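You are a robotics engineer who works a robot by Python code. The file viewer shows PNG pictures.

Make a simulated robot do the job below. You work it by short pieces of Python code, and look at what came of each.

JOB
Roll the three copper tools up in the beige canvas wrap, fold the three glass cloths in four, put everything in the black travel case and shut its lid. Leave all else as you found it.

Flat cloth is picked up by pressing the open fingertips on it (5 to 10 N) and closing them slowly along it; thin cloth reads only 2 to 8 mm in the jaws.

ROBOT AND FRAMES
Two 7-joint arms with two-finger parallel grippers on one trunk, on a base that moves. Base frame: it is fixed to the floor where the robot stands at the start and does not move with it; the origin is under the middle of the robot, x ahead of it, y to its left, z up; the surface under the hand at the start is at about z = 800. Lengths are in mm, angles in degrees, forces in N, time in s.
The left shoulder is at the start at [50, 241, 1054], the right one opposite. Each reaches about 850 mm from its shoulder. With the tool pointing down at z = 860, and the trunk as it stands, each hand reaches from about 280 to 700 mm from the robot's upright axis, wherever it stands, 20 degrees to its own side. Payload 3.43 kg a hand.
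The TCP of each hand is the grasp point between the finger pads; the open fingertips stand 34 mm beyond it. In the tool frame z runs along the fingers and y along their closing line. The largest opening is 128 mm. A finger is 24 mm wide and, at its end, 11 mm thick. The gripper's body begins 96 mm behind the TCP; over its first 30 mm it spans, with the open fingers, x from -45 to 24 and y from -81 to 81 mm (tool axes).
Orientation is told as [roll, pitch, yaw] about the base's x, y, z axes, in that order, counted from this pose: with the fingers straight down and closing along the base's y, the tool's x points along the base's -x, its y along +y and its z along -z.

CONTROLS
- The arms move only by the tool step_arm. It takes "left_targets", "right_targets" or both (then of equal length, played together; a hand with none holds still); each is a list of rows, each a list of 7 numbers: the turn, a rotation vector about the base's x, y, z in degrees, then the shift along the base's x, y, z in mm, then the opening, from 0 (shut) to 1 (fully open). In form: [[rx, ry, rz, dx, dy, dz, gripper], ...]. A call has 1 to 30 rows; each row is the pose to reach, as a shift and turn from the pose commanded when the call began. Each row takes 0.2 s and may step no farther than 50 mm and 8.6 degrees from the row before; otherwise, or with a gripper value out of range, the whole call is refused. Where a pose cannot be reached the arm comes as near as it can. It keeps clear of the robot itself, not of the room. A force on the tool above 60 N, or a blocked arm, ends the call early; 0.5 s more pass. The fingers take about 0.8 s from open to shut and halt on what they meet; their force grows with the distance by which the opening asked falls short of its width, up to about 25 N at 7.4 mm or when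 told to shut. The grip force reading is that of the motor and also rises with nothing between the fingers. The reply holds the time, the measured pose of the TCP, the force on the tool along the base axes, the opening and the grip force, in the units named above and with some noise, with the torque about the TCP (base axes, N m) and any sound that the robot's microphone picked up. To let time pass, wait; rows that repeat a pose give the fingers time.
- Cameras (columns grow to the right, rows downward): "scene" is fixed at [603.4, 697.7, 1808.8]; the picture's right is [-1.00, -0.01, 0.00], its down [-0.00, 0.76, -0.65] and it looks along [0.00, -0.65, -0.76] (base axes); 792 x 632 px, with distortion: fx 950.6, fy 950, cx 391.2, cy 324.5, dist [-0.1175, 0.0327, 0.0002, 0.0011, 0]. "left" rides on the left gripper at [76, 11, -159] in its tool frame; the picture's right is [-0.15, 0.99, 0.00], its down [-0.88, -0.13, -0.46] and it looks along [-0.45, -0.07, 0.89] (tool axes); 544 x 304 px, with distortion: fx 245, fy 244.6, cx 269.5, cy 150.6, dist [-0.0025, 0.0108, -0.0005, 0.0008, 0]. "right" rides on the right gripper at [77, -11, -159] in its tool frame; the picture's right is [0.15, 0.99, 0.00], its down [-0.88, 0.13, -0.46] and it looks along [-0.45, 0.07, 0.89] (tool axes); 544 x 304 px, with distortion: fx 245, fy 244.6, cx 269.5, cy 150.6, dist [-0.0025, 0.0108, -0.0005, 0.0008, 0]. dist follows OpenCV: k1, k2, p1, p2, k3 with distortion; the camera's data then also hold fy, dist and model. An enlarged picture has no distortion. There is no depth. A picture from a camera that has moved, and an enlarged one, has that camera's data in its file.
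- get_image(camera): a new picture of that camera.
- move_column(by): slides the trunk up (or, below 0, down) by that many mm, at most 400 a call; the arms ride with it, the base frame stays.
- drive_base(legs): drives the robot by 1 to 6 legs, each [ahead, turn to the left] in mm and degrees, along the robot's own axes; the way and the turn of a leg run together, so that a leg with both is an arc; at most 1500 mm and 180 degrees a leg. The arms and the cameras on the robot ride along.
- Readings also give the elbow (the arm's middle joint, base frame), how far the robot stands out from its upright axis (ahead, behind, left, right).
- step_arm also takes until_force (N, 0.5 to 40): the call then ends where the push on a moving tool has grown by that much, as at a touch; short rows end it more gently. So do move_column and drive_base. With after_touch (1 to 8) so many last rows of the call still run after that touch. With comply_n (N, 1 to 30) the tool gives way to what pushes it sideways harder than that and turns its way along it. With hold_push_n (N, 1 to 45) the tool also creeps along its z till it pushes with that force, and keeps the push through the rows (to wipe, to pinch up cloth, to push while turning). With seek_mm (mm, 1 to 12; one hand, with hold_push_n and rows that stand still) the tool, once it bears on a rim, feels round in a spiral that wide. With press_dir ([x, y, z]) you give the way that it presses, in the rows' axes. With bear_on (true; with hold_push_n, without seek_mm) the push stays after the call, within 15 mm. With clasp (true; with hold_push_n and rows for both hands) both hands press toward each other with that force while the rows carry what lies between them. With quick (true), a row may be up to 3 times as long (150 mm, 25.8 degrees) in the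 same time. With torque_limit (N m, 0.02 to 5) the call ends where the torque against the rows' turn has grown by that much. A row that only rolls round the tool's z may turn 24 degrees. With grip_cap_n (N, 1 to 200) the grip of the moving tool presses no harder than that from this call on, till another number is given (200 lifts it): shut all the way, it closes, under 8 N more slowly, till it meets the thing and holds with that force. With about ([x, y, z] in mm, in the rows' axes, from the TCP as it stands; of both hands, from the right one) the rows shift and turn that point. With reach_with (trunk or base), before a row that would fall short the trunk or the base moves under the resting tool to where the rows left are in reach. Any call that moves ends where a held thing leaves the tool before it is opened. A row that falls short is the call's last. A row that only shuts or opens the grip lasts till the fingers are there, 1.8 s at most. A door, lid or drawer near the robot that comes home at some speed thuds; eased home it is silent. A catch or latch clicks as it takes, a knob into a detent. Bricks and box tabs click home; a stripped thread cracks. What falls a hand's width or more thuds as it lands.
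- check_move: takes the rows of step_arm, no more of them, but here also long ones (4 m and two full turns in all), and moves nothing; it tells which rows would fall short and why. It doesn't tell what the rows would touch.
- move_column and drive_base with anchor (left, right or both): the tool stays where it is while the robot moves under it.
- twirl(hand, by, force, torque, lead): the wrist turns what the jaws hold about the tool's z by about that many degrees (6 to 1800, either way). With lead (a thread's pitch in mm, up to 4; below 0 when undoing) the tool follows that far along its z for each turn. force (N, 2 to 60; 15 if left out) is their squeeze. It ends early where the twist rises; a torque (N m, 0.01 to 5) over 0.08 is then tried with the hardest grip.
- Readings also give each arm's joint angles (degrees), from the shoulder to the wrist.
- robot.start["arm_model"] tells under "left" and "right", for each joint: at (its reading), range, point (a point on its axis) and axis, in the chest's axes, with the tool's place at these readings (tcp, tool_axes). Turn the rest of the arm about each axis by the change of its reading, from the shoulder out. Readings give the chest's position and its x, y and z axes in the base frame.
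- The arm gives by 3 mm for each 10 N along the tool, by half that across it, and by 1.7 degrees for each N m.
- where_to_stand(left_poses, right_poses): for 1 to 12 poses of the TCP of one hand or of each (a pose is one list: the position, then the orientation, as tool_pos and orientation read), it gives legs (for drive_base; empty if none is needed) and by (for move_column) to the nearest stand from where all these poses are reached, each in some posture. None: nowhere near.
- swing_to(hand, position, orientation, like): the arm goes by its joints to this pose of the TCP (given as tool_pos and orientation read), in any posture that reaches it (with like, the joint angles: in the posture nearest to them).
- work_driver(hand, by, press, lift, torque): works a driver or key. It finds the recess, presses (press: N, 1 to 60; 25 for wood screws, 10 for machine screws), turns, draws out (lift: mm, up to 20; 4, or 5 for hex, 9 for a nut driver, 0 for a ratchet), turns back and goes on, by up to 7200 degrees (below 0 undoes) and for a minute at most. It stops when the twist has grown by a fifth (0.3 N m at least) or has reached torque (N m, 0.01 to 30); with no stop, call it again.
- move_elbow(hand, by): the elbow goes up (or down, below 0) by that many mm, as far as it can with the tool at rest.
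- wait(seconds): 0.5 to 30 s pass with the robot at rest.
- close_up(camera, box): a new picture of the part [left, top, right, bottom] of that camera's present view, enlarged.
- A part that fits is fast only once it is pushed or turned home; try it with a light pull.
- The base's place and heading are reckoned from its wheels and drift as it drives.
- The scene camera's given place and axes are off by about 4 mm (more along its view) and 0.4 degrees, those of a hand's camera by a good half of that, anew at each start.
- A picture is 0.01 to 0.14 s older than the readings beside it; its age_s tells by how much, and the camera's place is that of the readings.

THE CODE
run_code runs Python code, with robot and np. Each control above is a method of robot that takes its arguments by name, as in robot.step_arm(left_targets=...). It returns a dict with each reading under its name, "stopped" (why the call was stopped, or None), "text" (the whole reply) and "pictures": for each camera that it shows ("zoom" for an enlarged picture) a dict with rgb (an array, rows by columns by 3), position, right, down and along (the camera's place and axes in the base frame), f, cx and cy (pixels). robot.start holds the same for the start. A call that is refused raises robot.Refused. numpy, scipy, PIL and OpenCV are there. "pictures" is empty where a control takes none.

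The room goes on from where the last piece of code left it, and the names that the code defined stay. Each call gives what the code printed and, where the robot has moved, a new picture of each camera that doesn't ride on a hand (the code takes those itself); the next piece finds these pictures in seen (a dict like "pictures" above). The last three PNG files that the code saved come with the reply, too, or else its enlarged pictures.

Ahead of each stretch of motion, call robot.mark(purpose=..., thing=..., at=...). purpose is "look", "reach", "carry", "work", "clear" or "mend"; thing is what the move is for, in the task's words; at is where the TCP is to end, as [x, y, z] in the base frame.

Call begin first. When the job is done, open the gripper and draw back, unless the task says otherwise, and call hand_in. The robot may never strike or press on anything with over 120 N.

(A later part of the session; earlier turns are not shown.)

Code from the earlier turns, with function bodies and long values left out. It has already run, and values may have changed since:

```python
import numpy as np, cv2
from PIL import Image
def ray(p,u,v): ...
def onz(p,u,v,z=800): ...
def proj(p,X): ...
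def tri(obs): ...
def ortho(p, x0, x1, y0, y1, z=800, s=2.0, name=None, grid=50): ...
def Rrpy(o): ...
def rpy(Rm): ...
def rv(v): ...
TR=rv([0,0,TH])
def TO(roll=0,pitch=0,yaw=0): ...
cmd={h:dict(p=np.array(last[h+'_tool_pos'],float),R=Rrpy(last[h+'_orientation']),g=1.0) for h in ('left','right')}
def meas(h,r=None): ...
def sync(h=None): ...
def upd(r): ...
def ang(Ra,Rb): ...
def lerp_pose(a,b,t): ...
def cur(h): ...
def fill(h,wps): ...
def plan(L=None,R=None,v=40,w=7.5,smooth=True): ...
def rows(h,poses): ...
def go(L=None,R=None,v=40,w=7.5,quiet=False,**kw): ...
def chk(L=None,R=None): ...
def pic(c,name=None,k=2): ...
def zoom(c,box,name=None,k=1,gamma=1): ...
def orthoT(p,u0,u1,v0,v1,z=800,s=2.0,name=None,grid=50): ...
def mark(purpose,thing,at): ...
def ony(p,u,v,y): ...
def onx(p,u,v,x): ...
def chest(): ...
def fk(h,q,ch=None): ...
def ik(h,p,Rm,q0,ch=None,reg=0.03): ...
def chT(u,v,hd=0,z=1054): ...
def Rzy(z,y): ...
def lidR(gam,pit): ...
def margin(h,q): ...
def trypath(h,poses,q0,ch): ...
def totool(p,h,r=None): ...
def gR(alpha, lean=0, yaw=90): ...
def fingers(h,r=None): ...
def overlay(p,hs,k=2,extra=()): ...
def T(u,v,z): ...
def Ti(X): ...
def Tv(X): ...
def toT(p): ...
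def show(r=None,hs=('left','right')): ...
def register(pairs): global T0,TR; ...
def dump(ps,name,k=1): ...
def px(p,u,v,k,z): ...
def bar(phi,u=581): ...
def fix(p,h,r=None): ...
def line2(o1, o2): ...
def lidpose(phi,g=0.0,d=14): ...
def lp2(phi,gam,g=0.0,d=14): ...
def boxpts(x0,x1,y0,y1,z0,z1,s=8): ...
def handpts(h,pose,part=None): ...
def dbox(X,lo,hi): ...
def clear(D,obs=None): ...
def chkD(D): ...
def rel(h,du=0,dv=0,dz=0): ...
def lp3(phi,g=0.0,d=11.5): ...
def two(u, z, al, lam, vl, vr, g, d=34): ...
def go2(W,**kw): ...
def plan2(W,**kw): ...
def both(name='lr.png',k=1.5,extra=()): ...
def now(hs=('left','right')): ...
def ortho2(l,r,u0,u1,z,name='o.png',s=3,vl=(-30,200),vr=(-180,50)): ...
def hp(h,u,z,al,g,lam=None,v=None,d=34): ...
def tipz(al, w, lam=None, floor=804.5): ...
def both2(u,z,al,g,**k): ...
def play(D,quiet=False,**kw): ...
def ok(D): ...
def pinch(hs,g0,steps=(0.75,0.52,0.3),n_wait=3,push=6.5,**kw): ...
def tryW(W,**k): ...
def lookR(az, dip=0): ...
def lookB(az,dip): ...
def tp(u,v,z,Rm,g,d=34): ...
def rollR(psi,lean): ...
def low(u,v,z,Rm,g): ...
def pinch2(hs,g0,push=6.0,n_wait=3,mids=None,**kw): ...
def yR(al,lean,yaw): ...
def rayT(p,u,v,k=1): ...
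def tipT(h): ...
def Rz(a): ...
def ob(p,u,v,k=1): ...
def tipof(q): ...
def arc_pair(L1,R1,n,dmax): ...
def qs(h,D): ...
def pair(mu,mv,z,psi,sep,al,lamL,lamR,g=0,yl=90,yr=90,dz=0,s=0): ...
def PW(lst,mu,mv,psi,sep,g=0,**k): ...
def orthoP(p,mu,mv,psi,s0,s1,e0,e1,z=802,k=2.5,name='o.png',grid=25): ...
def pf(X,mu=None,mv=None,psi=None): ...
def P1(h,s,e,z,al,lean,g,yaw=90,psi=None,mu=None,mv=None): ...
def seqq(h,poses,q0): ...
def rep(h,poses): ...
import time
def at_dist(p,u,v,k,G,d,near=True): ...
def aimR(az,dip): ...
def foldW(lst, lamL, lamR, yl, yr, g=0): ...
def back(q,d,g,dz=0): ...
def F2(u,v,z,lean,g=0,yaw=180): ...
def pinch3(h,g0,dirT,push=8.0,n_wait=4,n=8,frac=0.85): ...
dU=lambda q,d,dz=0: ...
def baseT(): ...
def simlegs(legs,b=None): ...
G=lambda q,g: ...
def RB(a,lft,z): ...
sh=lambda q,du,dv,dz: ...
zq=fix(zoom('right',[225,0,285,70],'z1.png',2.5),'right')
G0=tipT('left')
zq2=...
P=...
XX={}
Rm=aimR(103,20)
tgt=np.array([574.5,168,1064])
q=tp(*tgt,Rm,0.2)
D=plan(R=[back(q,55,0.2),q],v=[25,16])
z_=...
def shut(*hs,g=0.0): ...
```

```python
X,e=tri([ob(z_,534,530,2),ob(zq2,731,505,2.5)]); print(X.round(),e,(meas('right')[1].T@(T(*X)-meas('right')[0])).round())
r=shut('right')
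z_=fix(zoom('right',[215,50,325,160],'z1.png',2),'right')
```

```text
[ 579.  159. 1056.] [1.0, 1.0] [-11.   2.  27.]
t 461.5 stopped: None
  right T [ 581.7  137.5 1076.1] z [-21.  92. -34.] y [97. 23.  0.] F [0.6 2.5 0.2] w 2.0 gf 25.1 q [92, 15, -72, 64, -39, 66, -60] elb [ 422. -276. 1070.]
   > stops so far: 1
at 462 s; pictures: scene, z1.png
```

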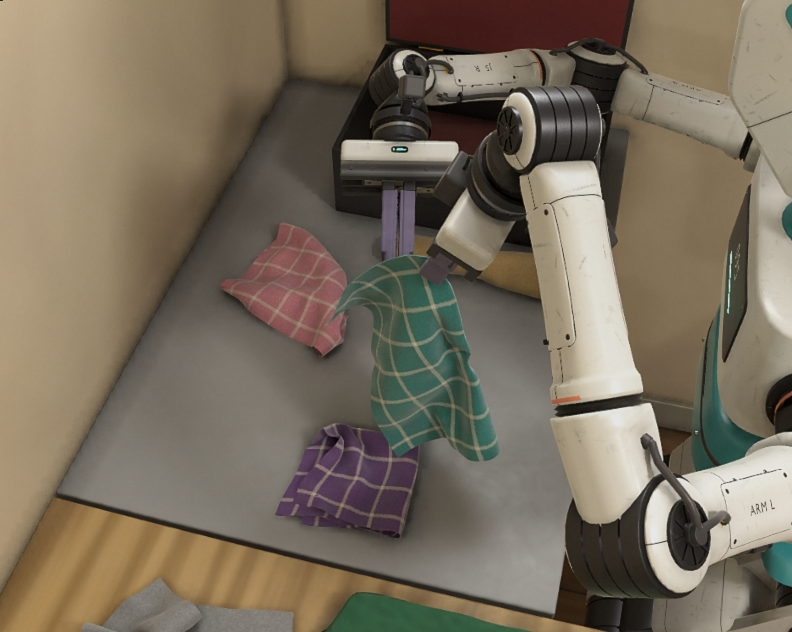

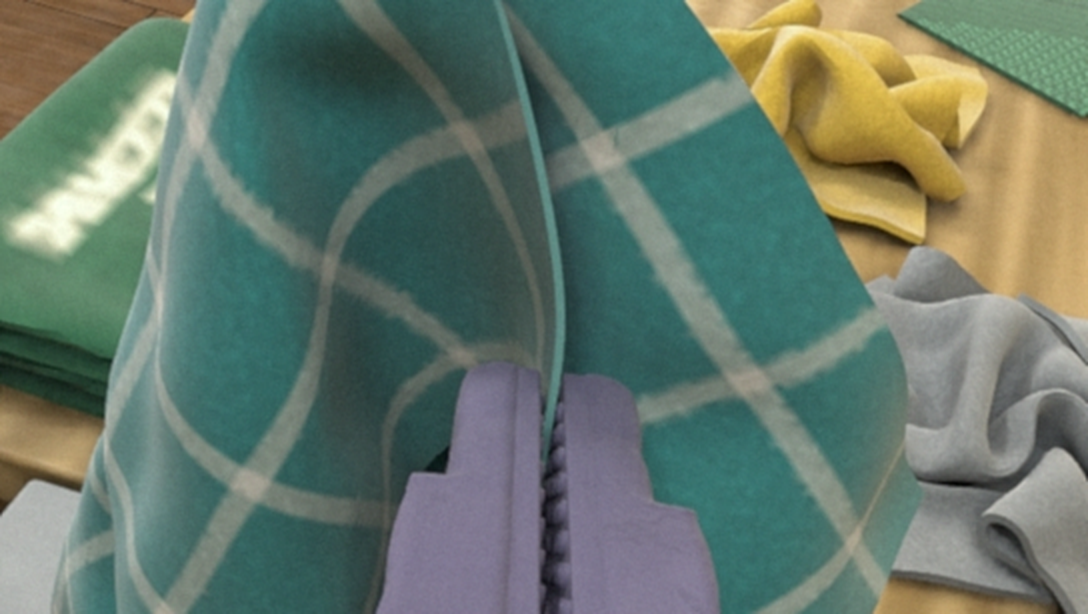

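```python
cl,cr=cur('left'),cur('right')
l1=sh(cl,-10,-85,35); r1=sh(cr,-10,-85,35)
rH=tp(540,25,1222,gR(27,-22,-90),0)
lE=tp(575,240,965,aimR(-102,22),0.22)
l2=G(back(l1,0,0.22),0.22); l3=sh(back(l1,35,0.22),0,45,0)
l4=lerp_pose(l3,lE,0.45); l4=(l4[0]+TR@np.array([0,45.,20]),l4[1],0.22)
L=[l1,G(l1,0.12),l2,l2,l3,l4,lE]
R=[r1,r1,r1,r1,sh(r1,0,-20,20),lerp_pose(sh(r1,0,-20,20),rH,0.65),rH]
D=plan(L,R,v=[25,30,30,30,25,30,35]); print(ok(D)); clear(D); rep('left',L[3:]); rep('right',R[3:])
```

```text
True
26 rows {'hands': (68.1, 5)}
   l [ 520.  105. 1170.] 0.0 14 [131, 30, -76, 86, -67, 101, -124] [ 336.  406. 1240.]
   l [ 507.  159. 1201.] 0.0 8 [134, 35, -74, 83, -65, 107, -129] [ 317.  432. 1241.]
   l [ 531.  242. 1109.] 0.0 5 [118, 46, -80, 69, -49, 110, -111] [ 329.  481. 1165.]
   l [575. 240. 965.] 0.0 8 [90, 54, -87, 62, -23, 94, -89] [ 328.  510. 1054.]
   r [ 564.   83. 1099.] 0.0 42 [94, 27, -69, 70, -36, 73, -58] [ 402. -336. 1079.]
   r [ 564.   63. 1119.] 0.0 39 [95, 28, -68, 69, -35, 76, -57] [ 398. -343. 1088.]
   r [ 549.   41. 1183.] 0.0 33 [124, 27, -78, 76, -55, 82, -37] [ 352. -335. 1217.]
   r [ 540.   25. 1222.] 0.0 25 [137, 20, -82, 73, -63, 90, -32] [ 318. -299. 1275.]
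at 463 s; pictures: scene
```

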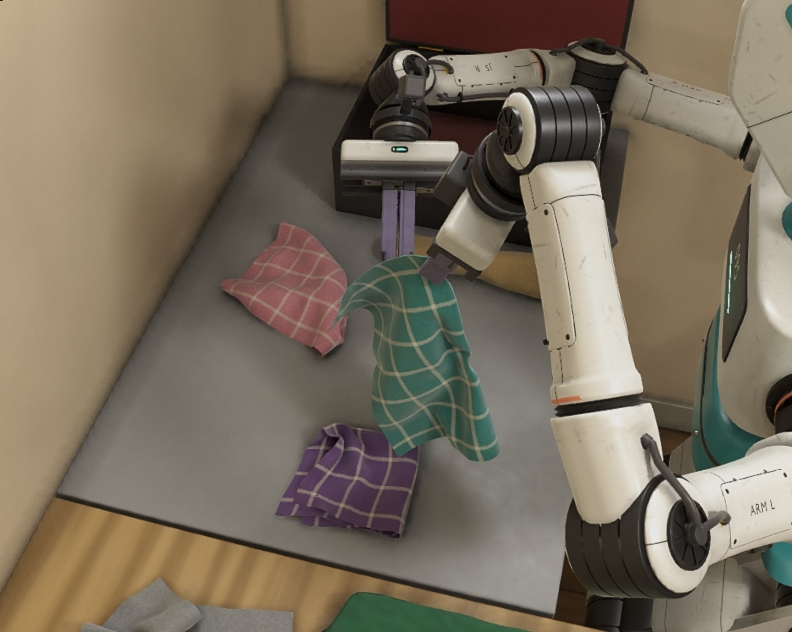

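```python
rH=tp(540,25,1222,gR(27,-12,-90),0)
R=[r1,r1,r1,r1,sh(r1,0,-20,20),lerp_pose(sh(r1,0,-20,20),rH,0.65),rH]
D=plan(L,R,v=[25,30,30,30,25,30,35])
if ok(D):
    mark('work','teal glass cloth, hang it from one corner',rH[0]); r=play(D); time.sleep(3)
    l,r_=both('lr.png',k=2)
```

```text
t 469.0 stopped: None
  left T [582.  271.2 977.5] z [-19. -91. -37.] y [-98.  21.   0.] F [ 0.4 -2.7  0.6] w 28.1 gf 0.0 q [91, 54, -89, 62, -22, 94, -90] elb [ 327.  509. 1057.]
  right T [ 525.2   18.1 1252.1] z [ 44.  21. -87.] y [89.  0. 45.] F [-0.5  3.  -0.3] w 2.0 gf 25.2 q [141, 12, -86, 66, -65, 98, -32] elb [ 311. -258. 1294.]
   > stops so far: 1
at 470 s; pictures: scene
```

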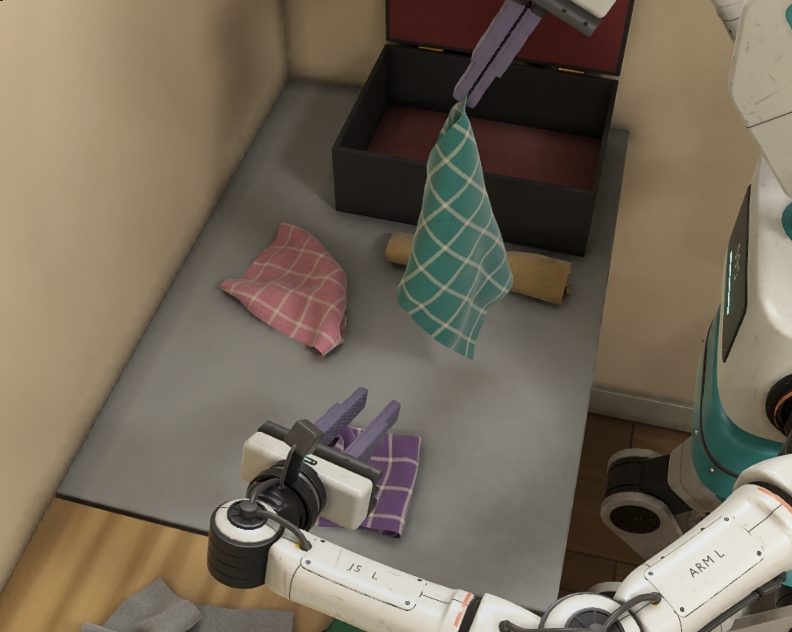

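```python
time.sleep(3)
l,r_=both('lr.png',k=2)
zs=zoom('scene',[330,110,520,390],'z1.png',1.3)
```

```text
at 470 s; pictures: z1.png
```

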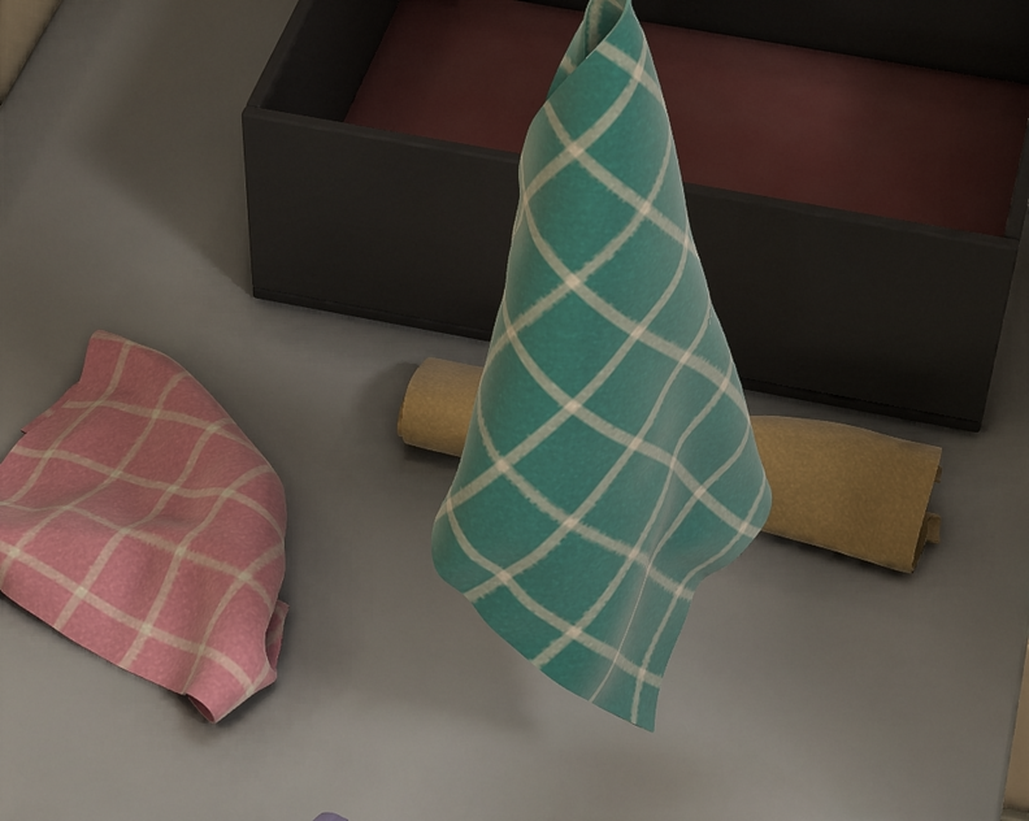

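View /workdir/runs/start0/lr.png

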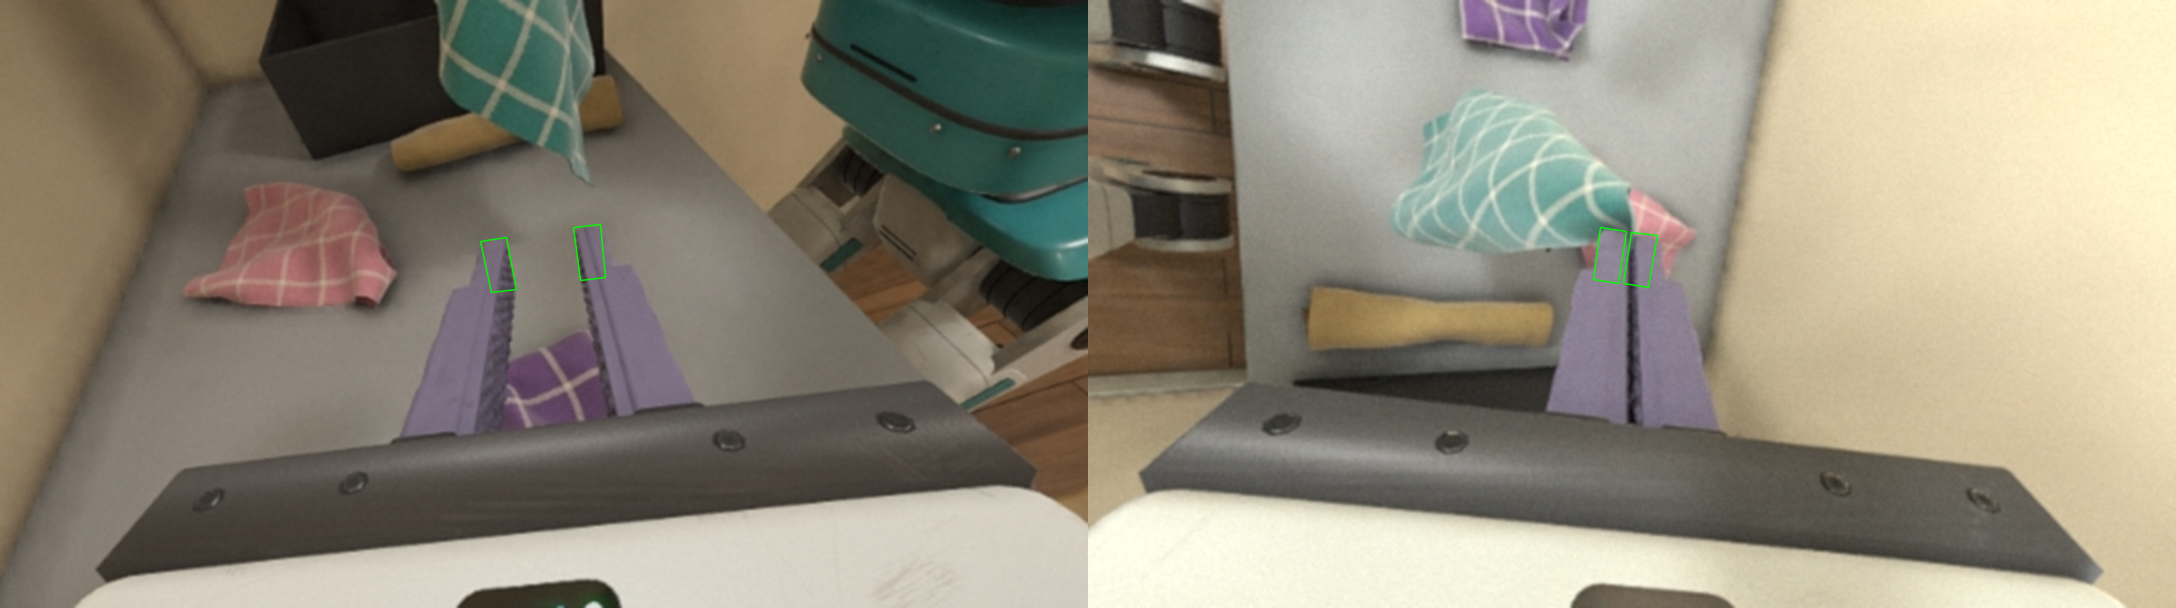

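```python
R=[tp(540,25,1222,gR(24,-8,y),0) for y in (-150,-210,-262)]
D=plan(R=R,w=8.0); print(ok(D)); rep('right',R)
if ok(D):
    mark('work','teal glass cloth, turn a corner to the other hand',R[-1][0])
    r=play({'right':D['right'][:len(D['right'])]}); time.sleep(3)
```

```text
True
   r [ 540.   25. 1222.] 0.0 15 [145, 7, -94, 58, -58, 100, 24] [ 298. -230. 1307.]
   r [ 540.   25. 1222.] 0.0 16 [149, 7, -102, 58, -51, 96, 82] [ 282. -228. 1318.]
   r [ 540.   25. 1222.] 0.0 17 [153, 6, -110, 58, -44, 93, 131] [ 266. -222. 1328.]
t 475.1 stopped: None
  right T [ 526.7   20.8 1252.4] z [ 41.  14. -90.] y [-90. -14. -42.] F [0.  2.  0.4] w 2.0 gf 25.0 q [154, 5, -111, 58, -43, 92, 130] elb [ 263. -220. 1329.]
   > stops so far: 1
at 475 s; pictures: scene
```

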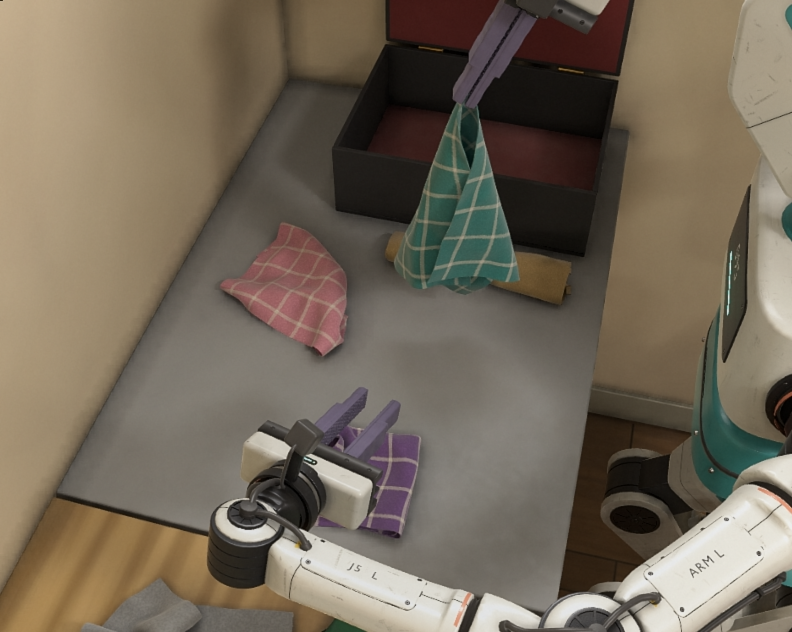

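```python
time.sleep(3)
l,r_=both('lr.png',k=2)
zs=zoom('scene',[330,110,520,390],'z1.png',1.3)
```

```text
at 478 s; pictures: z1.png
```

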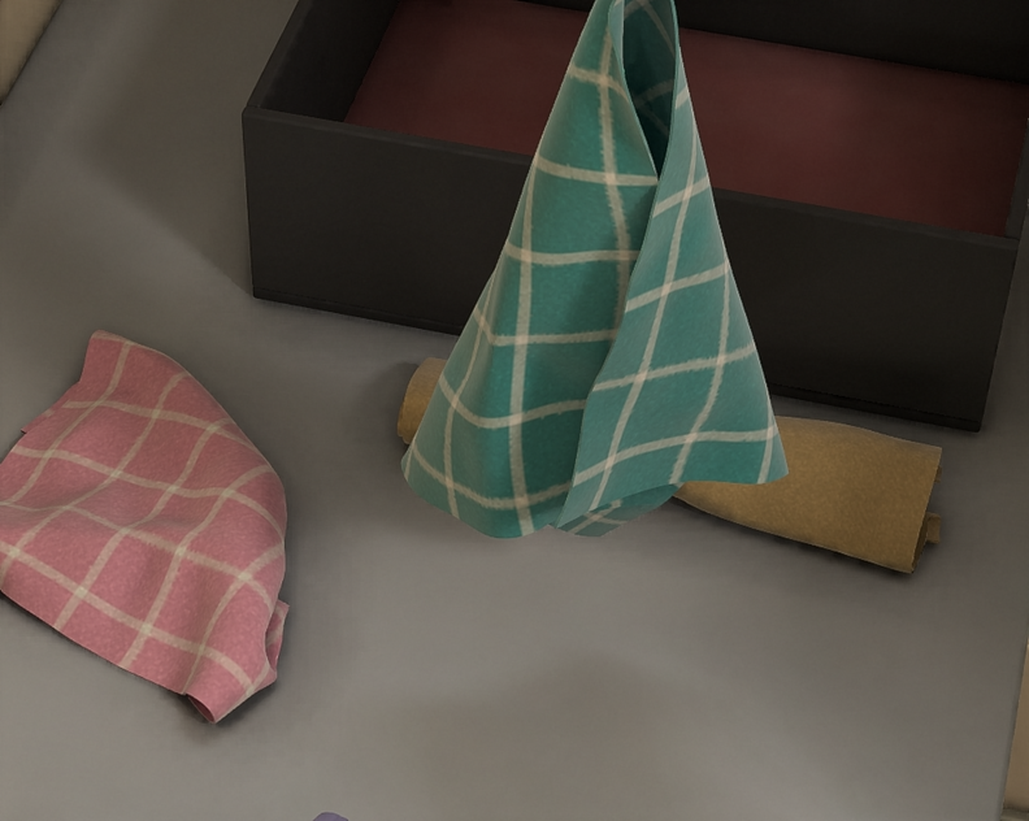

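View /workdir/runs/start0/lr.png

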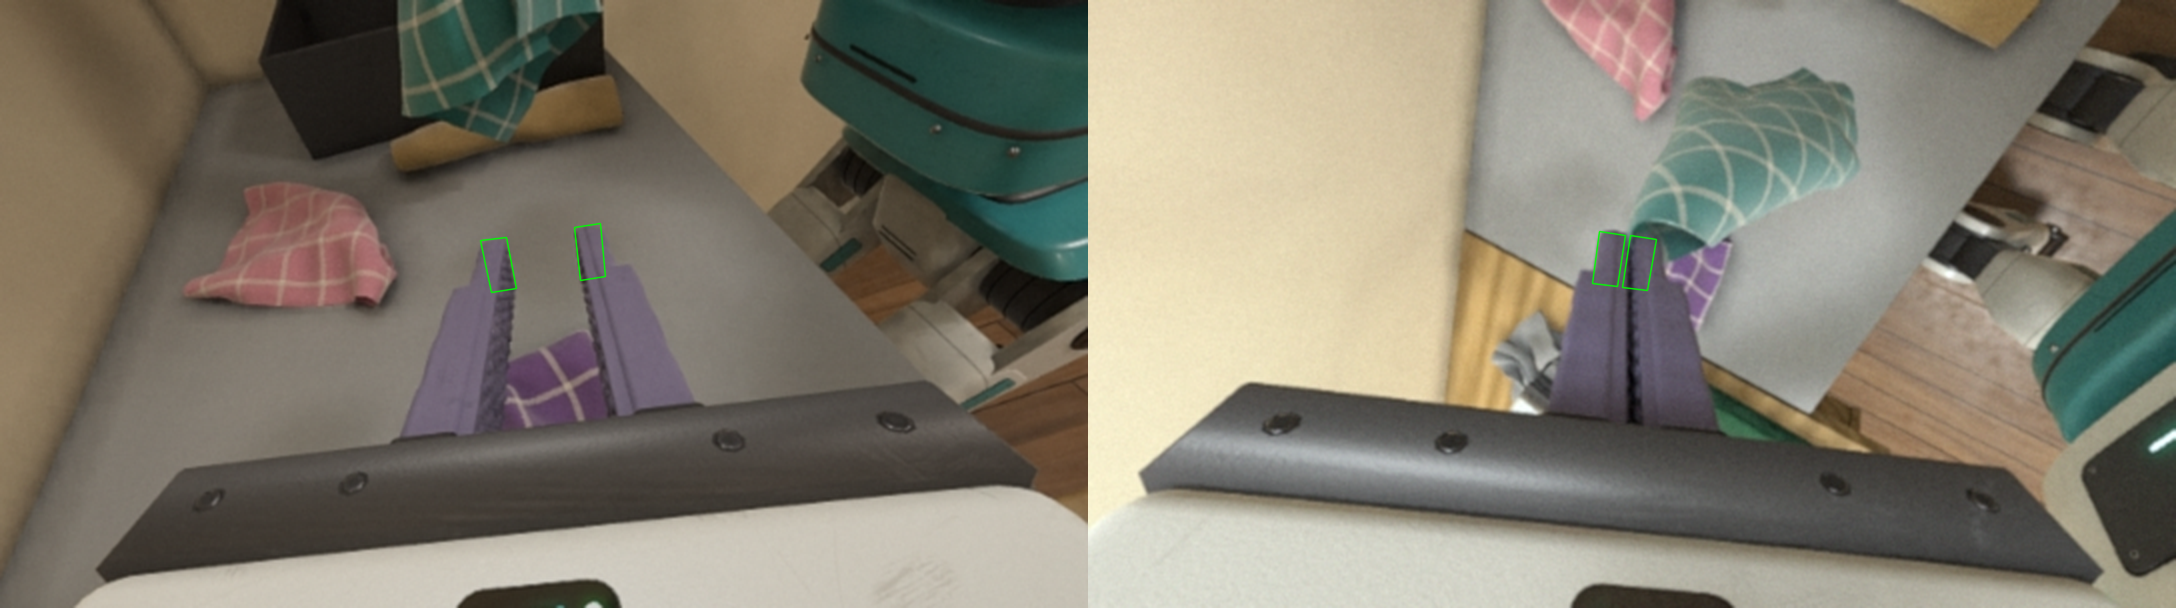

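```python
zl=fix(zoom('left',[195,0,305,75],None),'left')
zs=zoom('scene',[395,225,525,305],None)
dump([np.array(Image.fromarray(zl['rgb']).resize((1088,614),Image.LANCZOS)),zs['rgb']],'z.png')
```

```text
at 478 s; pictures: z.png
```

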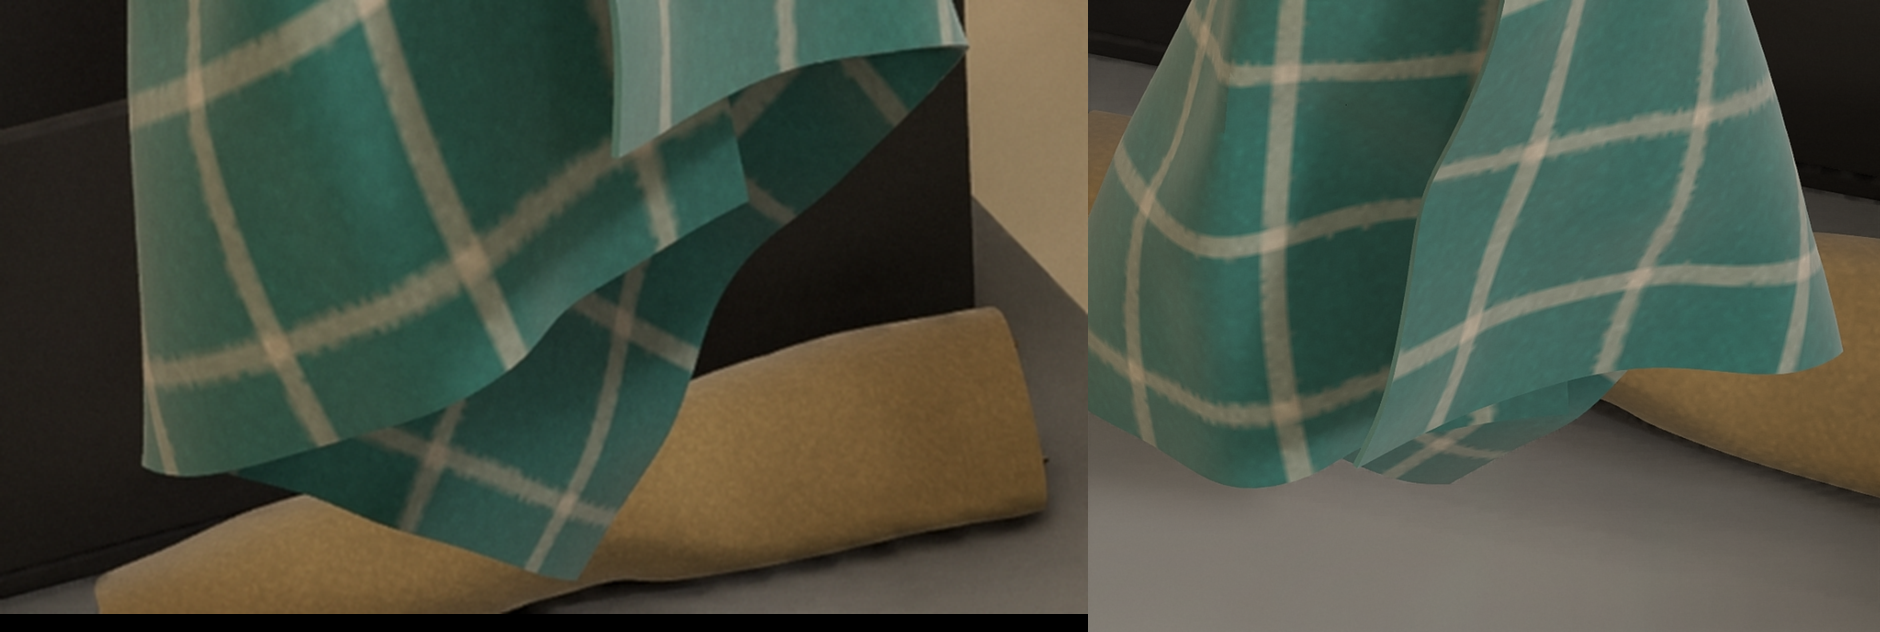

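View /workdir/runs/start0/z.png

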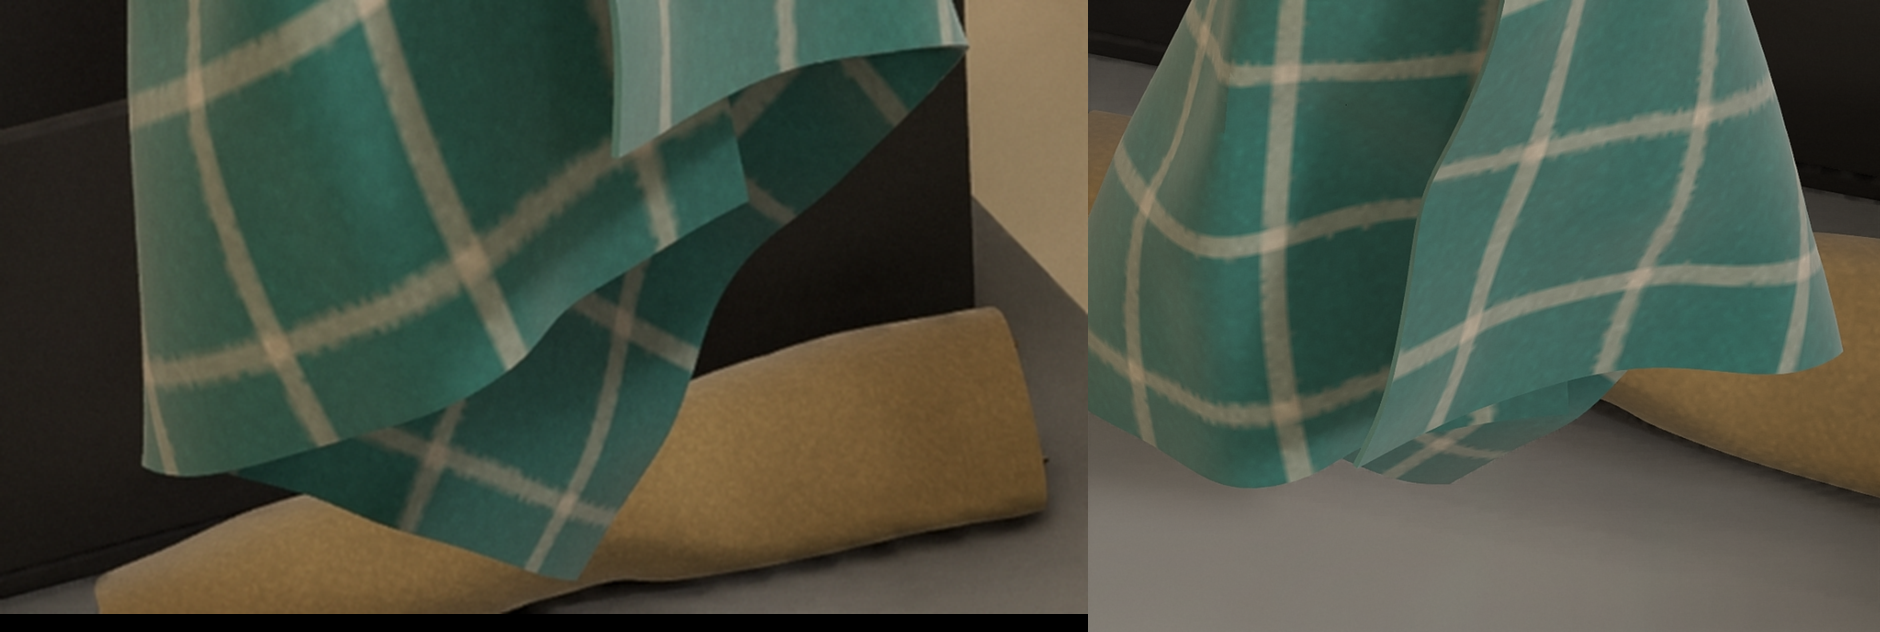

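```python
P={'P':((617,156),(1358,465)),'b20':((664,128),(1438,427)),'b60':((787,68),(1603,373)),'b100':((948,44),(1790,372)),'in20':((665,248),(1487,420)),'in60':((515,368),(1298,481)),'low':((578,579),(1450,484)),'inx':((470,265),(1287,413))}
XX={}
for n,(a,b) in P.items():
    X,e=tri([ob(zl,*a,2),ob(zs,b[0]-1088,b[1],1)]); XX[n]=X; print(n,X.round(),e)
print(tipT('right'),np.linalg.norm(tipT('right')-XX['P']),np.linalg.norm(tipT('right')-XX['low']))
```

```text
P [546.  80. 994.] [2.9, 2.9]
b20 [534.  61. 989.] [2.4, 2.4]
b60 [507.  34. 983.] [2.5, 2.5]
b100 [472.  15. 974.] [2.3, 2.3]
in20 [530.  26. 957.] [2.3, 2.3]
in60 [564.  49. 953.] [2.6, 2.6]
low [549. -48. 855.] [2.0, 2.0]
inx [567.  47. 971.] [2.3, 2.3]
[ 540.5   25.4 1221.7] 234.12611433744422 373.68805983033576
at 478 s; pictures: none, as the robot has not moved
```

```python
Rm=aimR(-120,16); tgt=np.array([536,61,1002.])
q=tp(*tgt,Rm,0.2)
D=plan(L=[back(q,70,0.2),q]); print(ok(D)); clear(D); qs('left',D)
D=plan(L=[back(q,70,0.2)],v=30)
if ok(D):
    mark('reach','teal glass cloth, second corner',q[0]); r=play(D); time.sleep(1)
    zl2=fix(zoom('left',[215,20,325,150],'z1.png',2.5),'left')
```

```text
True
6 rows {'hands': (178.4, 5)}
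left 0.0 9.9 [ 91.  33. -87.  63. -17.  90. -86.] [ 399.  422. 1058.]
t 479.3 stopped: None
  left T [ 585.9  147.9 1031.3] z [-49. -83. -28.] y [-86.  51.   0.] F [-0.9 -0.6  1.5] w 25.1 gf 0.1 q [92, 30, -86, 44, -18, 106, -89] elb [ 408.  404. 1070.]
   > stops so far: 1
at 480 s; pictures: scene, z1.png
```

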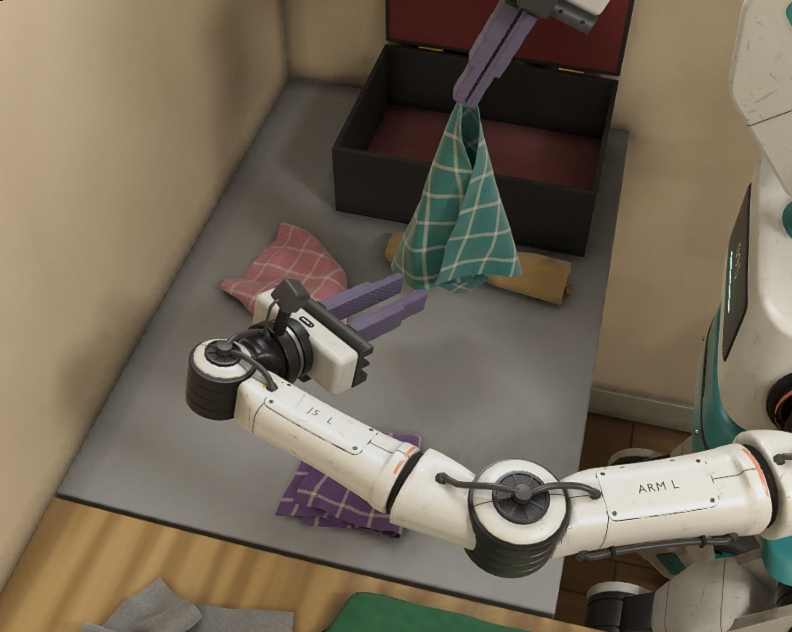

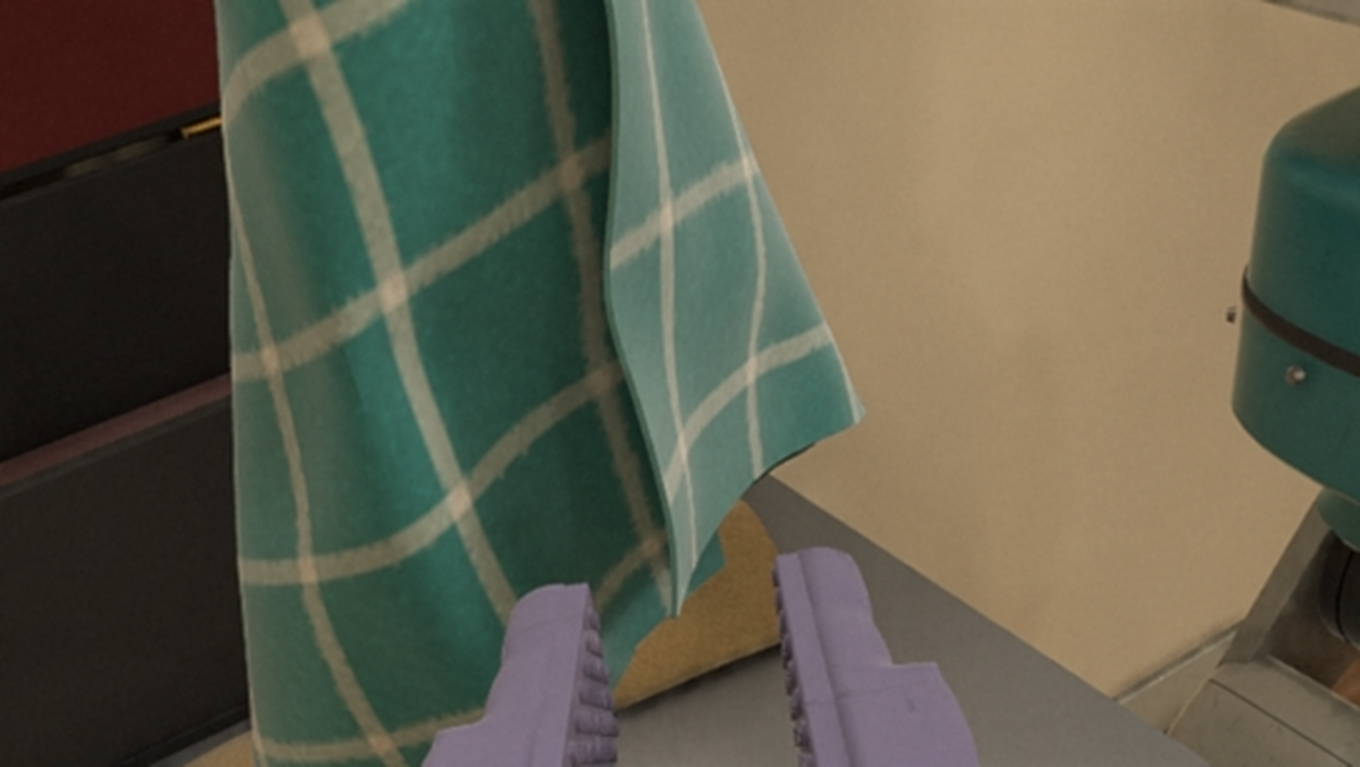

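```python
zl2=fix(zoom('left',[215,20,325,150],None),'left'); zs=zoom('scene',[395,225,525,305],None)
dump([np.array(Image.fromarray(zl2['rgb']).resize((1088,614),Image.LANCZOS)),zs['rgb']],'z.png')
```

```text
at 480 s; pictures: z.png
```

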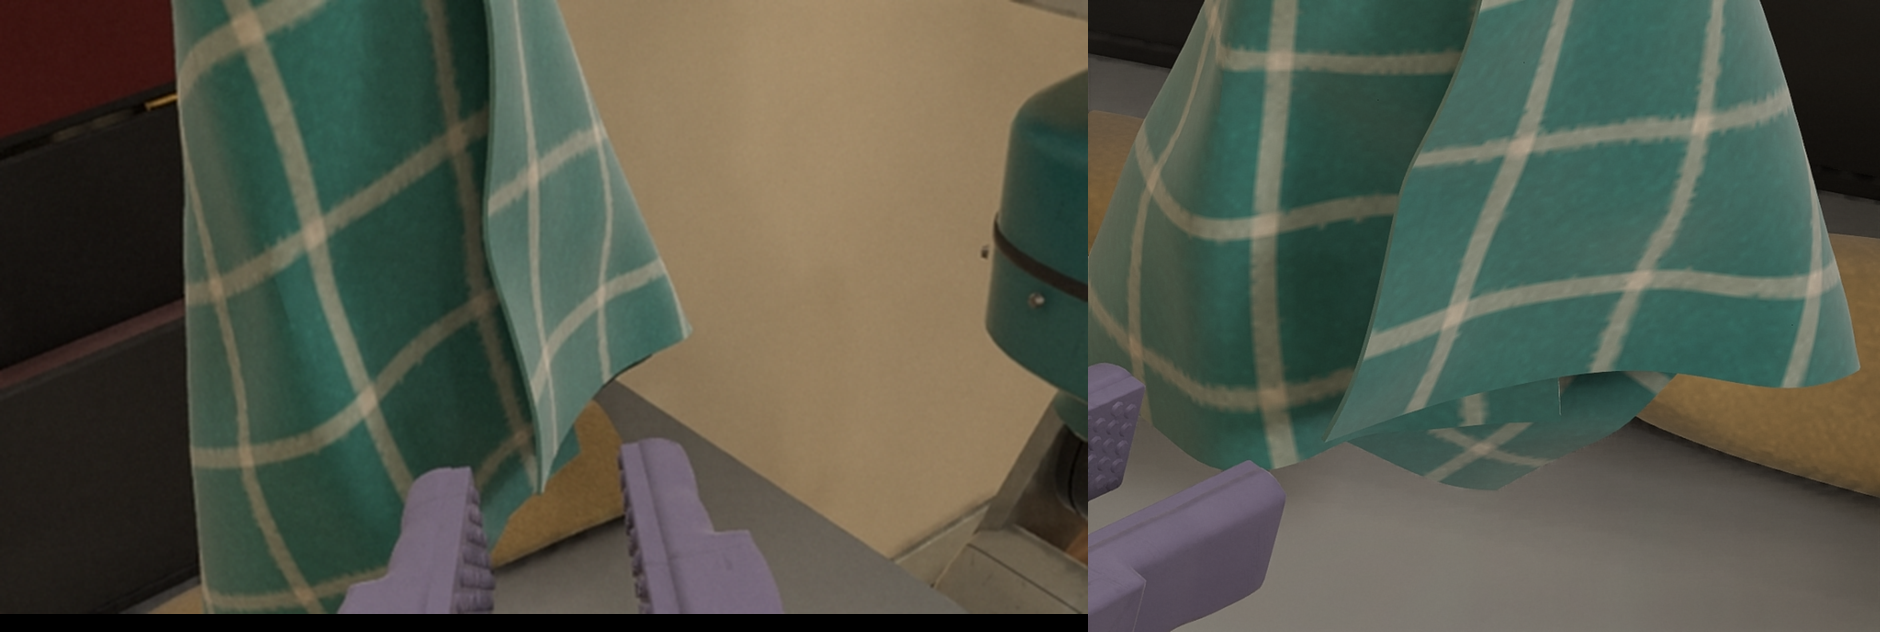

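```python
def ovS(z,hs,k=1,extra=(),off=np.zeros(3)):
    p=toT(z); im=np.array(Image.fromarray(z['rgb']).resize((int(z['rgb'].shape[1]*k),int(z['rgb'].shape[0]*k)),Image.LANCZOS))
    for h in hs:
        for f in fingers(h):
            cv2.polylines(im,[np.round((proj(p,np.array([Ti(x) for x in f])+off)+.5)*k-.5).astype(np.int32)],True,(0,255,0),1,cv2.LINE_AA)
    for X in extra: cv2.circle(im,tuple(np.round((proj(p,np.array(X,float))[0]+.5)*k-.5).astype(int).tolist()),4,(255,0,0),1)
    return im
z5=zoom('scene',[385,262,445,320],None)
dump([ovS(z5,['left'],1.3)],'z.png')
P={'P':((540,493),(1326,442)),'b20':((555,450),(1415,407)),'e20':((533,400),(1365,345)),'b60':((608,378),(1603,371))}
for n,(a,b) in P.items():
    X,e=tri([ob(zl2,*a,2),ob(zs,b[0]-1088,b[1],1)]); XX[n]=X; print(n,X.round(),e)
```

```text
P [554.  82. 999.] [2.7, 2.7]
b20 [540.  65. 995.] [2.9, 2.9]
e20 [ 548.   73. 1018.] [3.8, 3.8]
b60 [507.  39. 988.] [2.6, 2.6]
at 480 s; pictures: z.png
```

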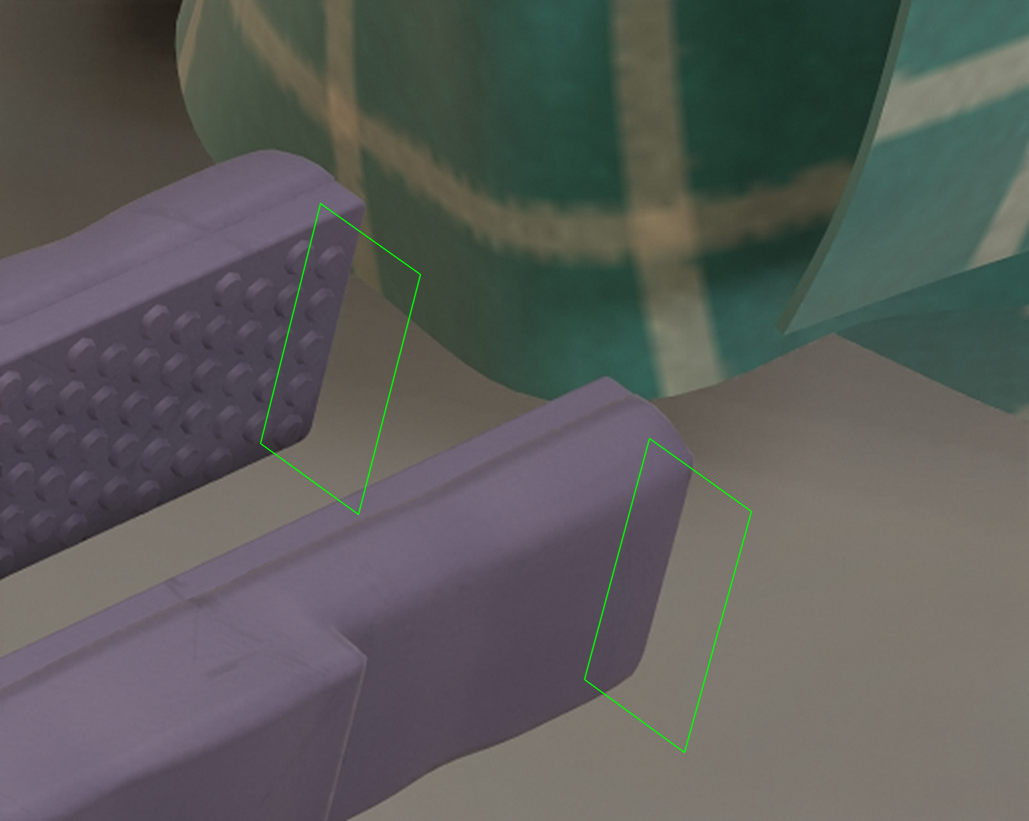

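```python
pS=toT(z5); pxmm=z5['f']*1.3/np.linalg.norm(tipT('left')-pS['position']); print(pxmm)
SOFF=(pS['right']*50+pS['down']*68)/pxmm; print(SOFF)
def obS(p,u,v,k=1):
    q,a,b=ob(p,u,v,k); q=dict(q); q['position']=q['position']+SOFF; return (q,a,b)
for n,(a,b) in P.items():
    X,e=tri([ob(zl2,*a,2),obS(zs,b[0]-1088,b[1],1)]); XX[n]=X; print(n,X.round(),e)
bdir=XX['b20']-XX['P']; bdir/=np.linalg.norm(bdir); edir=XX['e20']-XX['P']; edir/=np.linalg.norm(edir)
tgt=XX['P']+bdir*19+edir*10; print(tgt,bdir,edir)
Rm=aimR(-123,16); q=tp(*tgt,Rm,0.2)
D=plan(L=[back(q,35,0.2),q],v=18)
if ok(D):
    r=play(D); z_=fix(zoom('left',[215,50,325,160],'z1.png',2),'left'); zs2=zoom('scene',[395,225,525,305],'z2.png')
```

```text
12.601398061105527
[-4.9  3.  -3.5]
P [551.  78. 993.] [0.1, 0.1]
b20 [536.  62. 989.] [0.1, 0.1]
e20 [ 545.   71. 1012.] [0.8, 0.8]
b60 [504.  37. 983.] [0.3, 0.3]
[535.9  60.6 998.9] [-0.6 -0.8 -0.2] [-0.3 -0.3  0.9]
t 481.6 stopped: None
  left T [ 554.    87.8 1008.8] z [-53. -80. -28.] y [-84.  55.   0.] F [ 0.4 -1.2 -0.2] w 25.1 gf 0.1 q [90, 30, -85, 58, -19, 95, -87] elb [ 407.  406. 1055.]
   > stops so far: 1
at 482 s; pictures: scene, z1.png, z2.png
```

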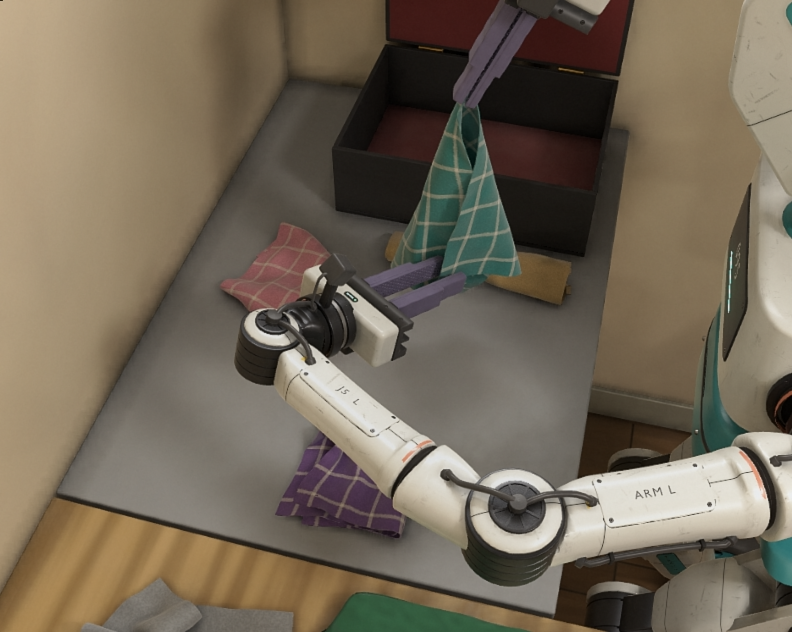

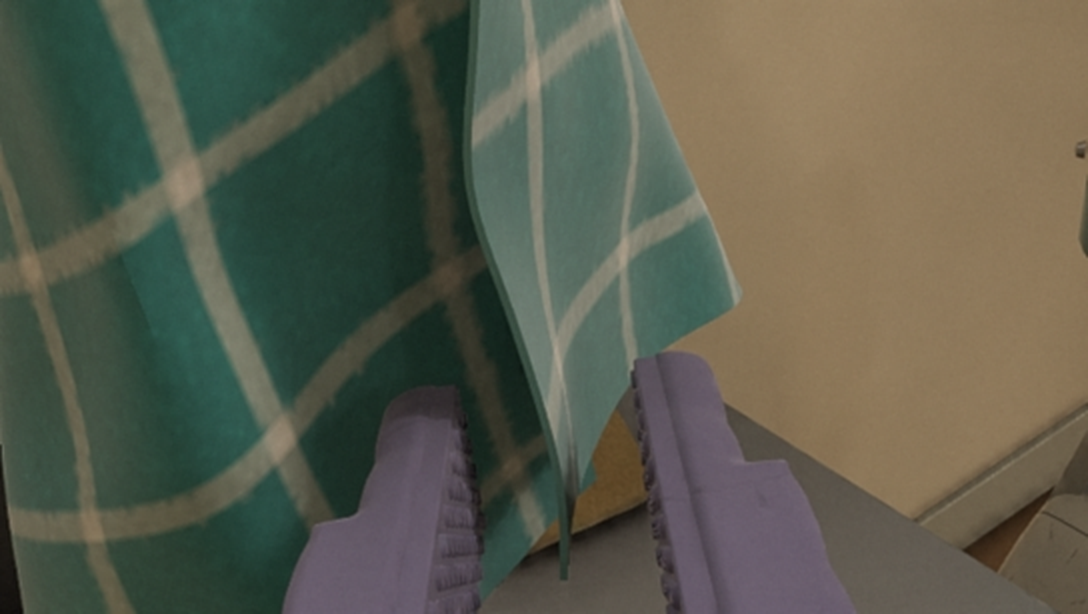

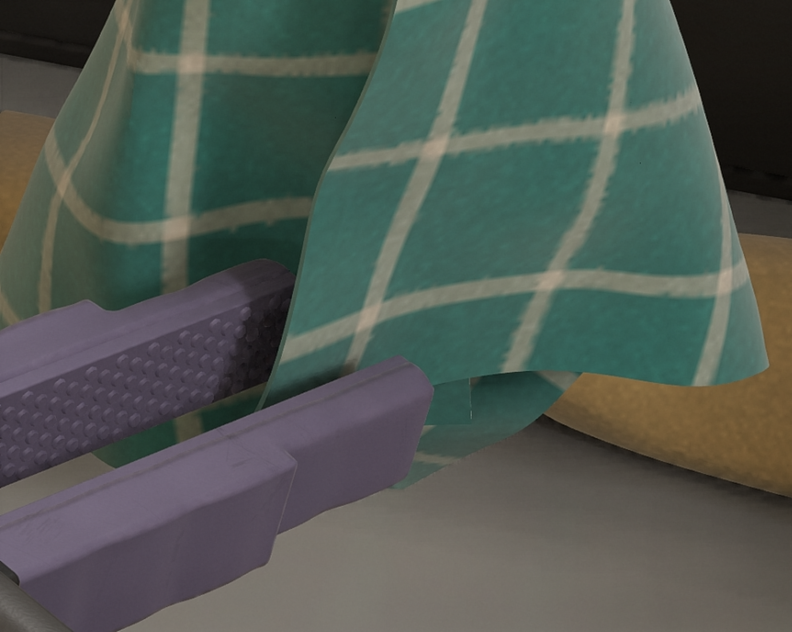

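```python
r=shut('left')
for sep in (240,):
  for yr in (-285,-300):
    L1,R1=pair(575,100,1125,90,sep,20,15,35,0,yl=90,yr=yr)
    D=arc_pair(L1,R1,16,10)
    print(yr,ok(D)); clear(D); qs('left',D); qs('right',D)
print(np.linalg.norm(tipT('left')-tipT('right')))
```

```text
t 482.3 stopped: None
  left T [ 554.1   87.9 1008.8] z [-53. -80. -28.] y [-84.  55.   0.] F [ 0.4 -1.  -0.1] w 2.0 gf 25.1 q [90, 30, -85, 58, -19, 95, -87] elb [ 407.  406. 1055.]
   > stops so far: 1
-285 True
16 rows {'hands': (177.1, 0)}
left 0.0 21.9 [135.  44. -96.  85. -62.  93. -46.] [ 298.  472. 1222.]
right 0.0 16.8 [ 142.   35. -114.   87.  -37.   64.  143.] [ 286. -374. 1260.]
-300 True
16 rows {'hands': (177.1, 0)}
left 0.0 21.9 [135.  44. -96.  85. -62.  93. -46.] [ 298.  472. 1222.]
right 0.0 15.7 [ 144.   34. -117.   87.  -34.   63.  156.] [ 281. -371. 1266.]
225.28865336775635
at 482 s; pictures: scene
```

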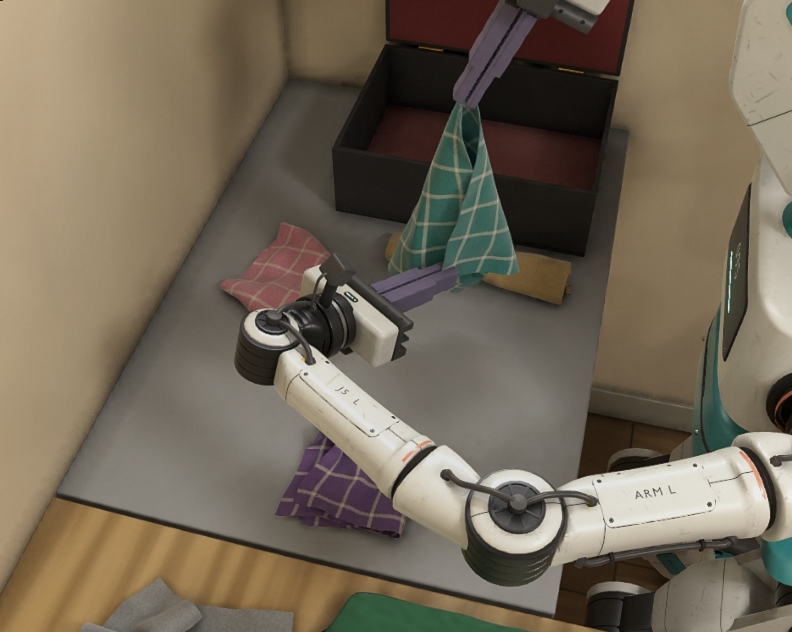

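```python
z5=zoom('scene',[435,75,505,165],None); z6=zoom('right',[235,75,335,150],None)
dump([z5['rgb'],np.array(Image.fromarray(z6['rgb']).resize((1088,614),Image.LANCZOS))],'z.png')
```

```text
at 482 s; pictures: z.png
```

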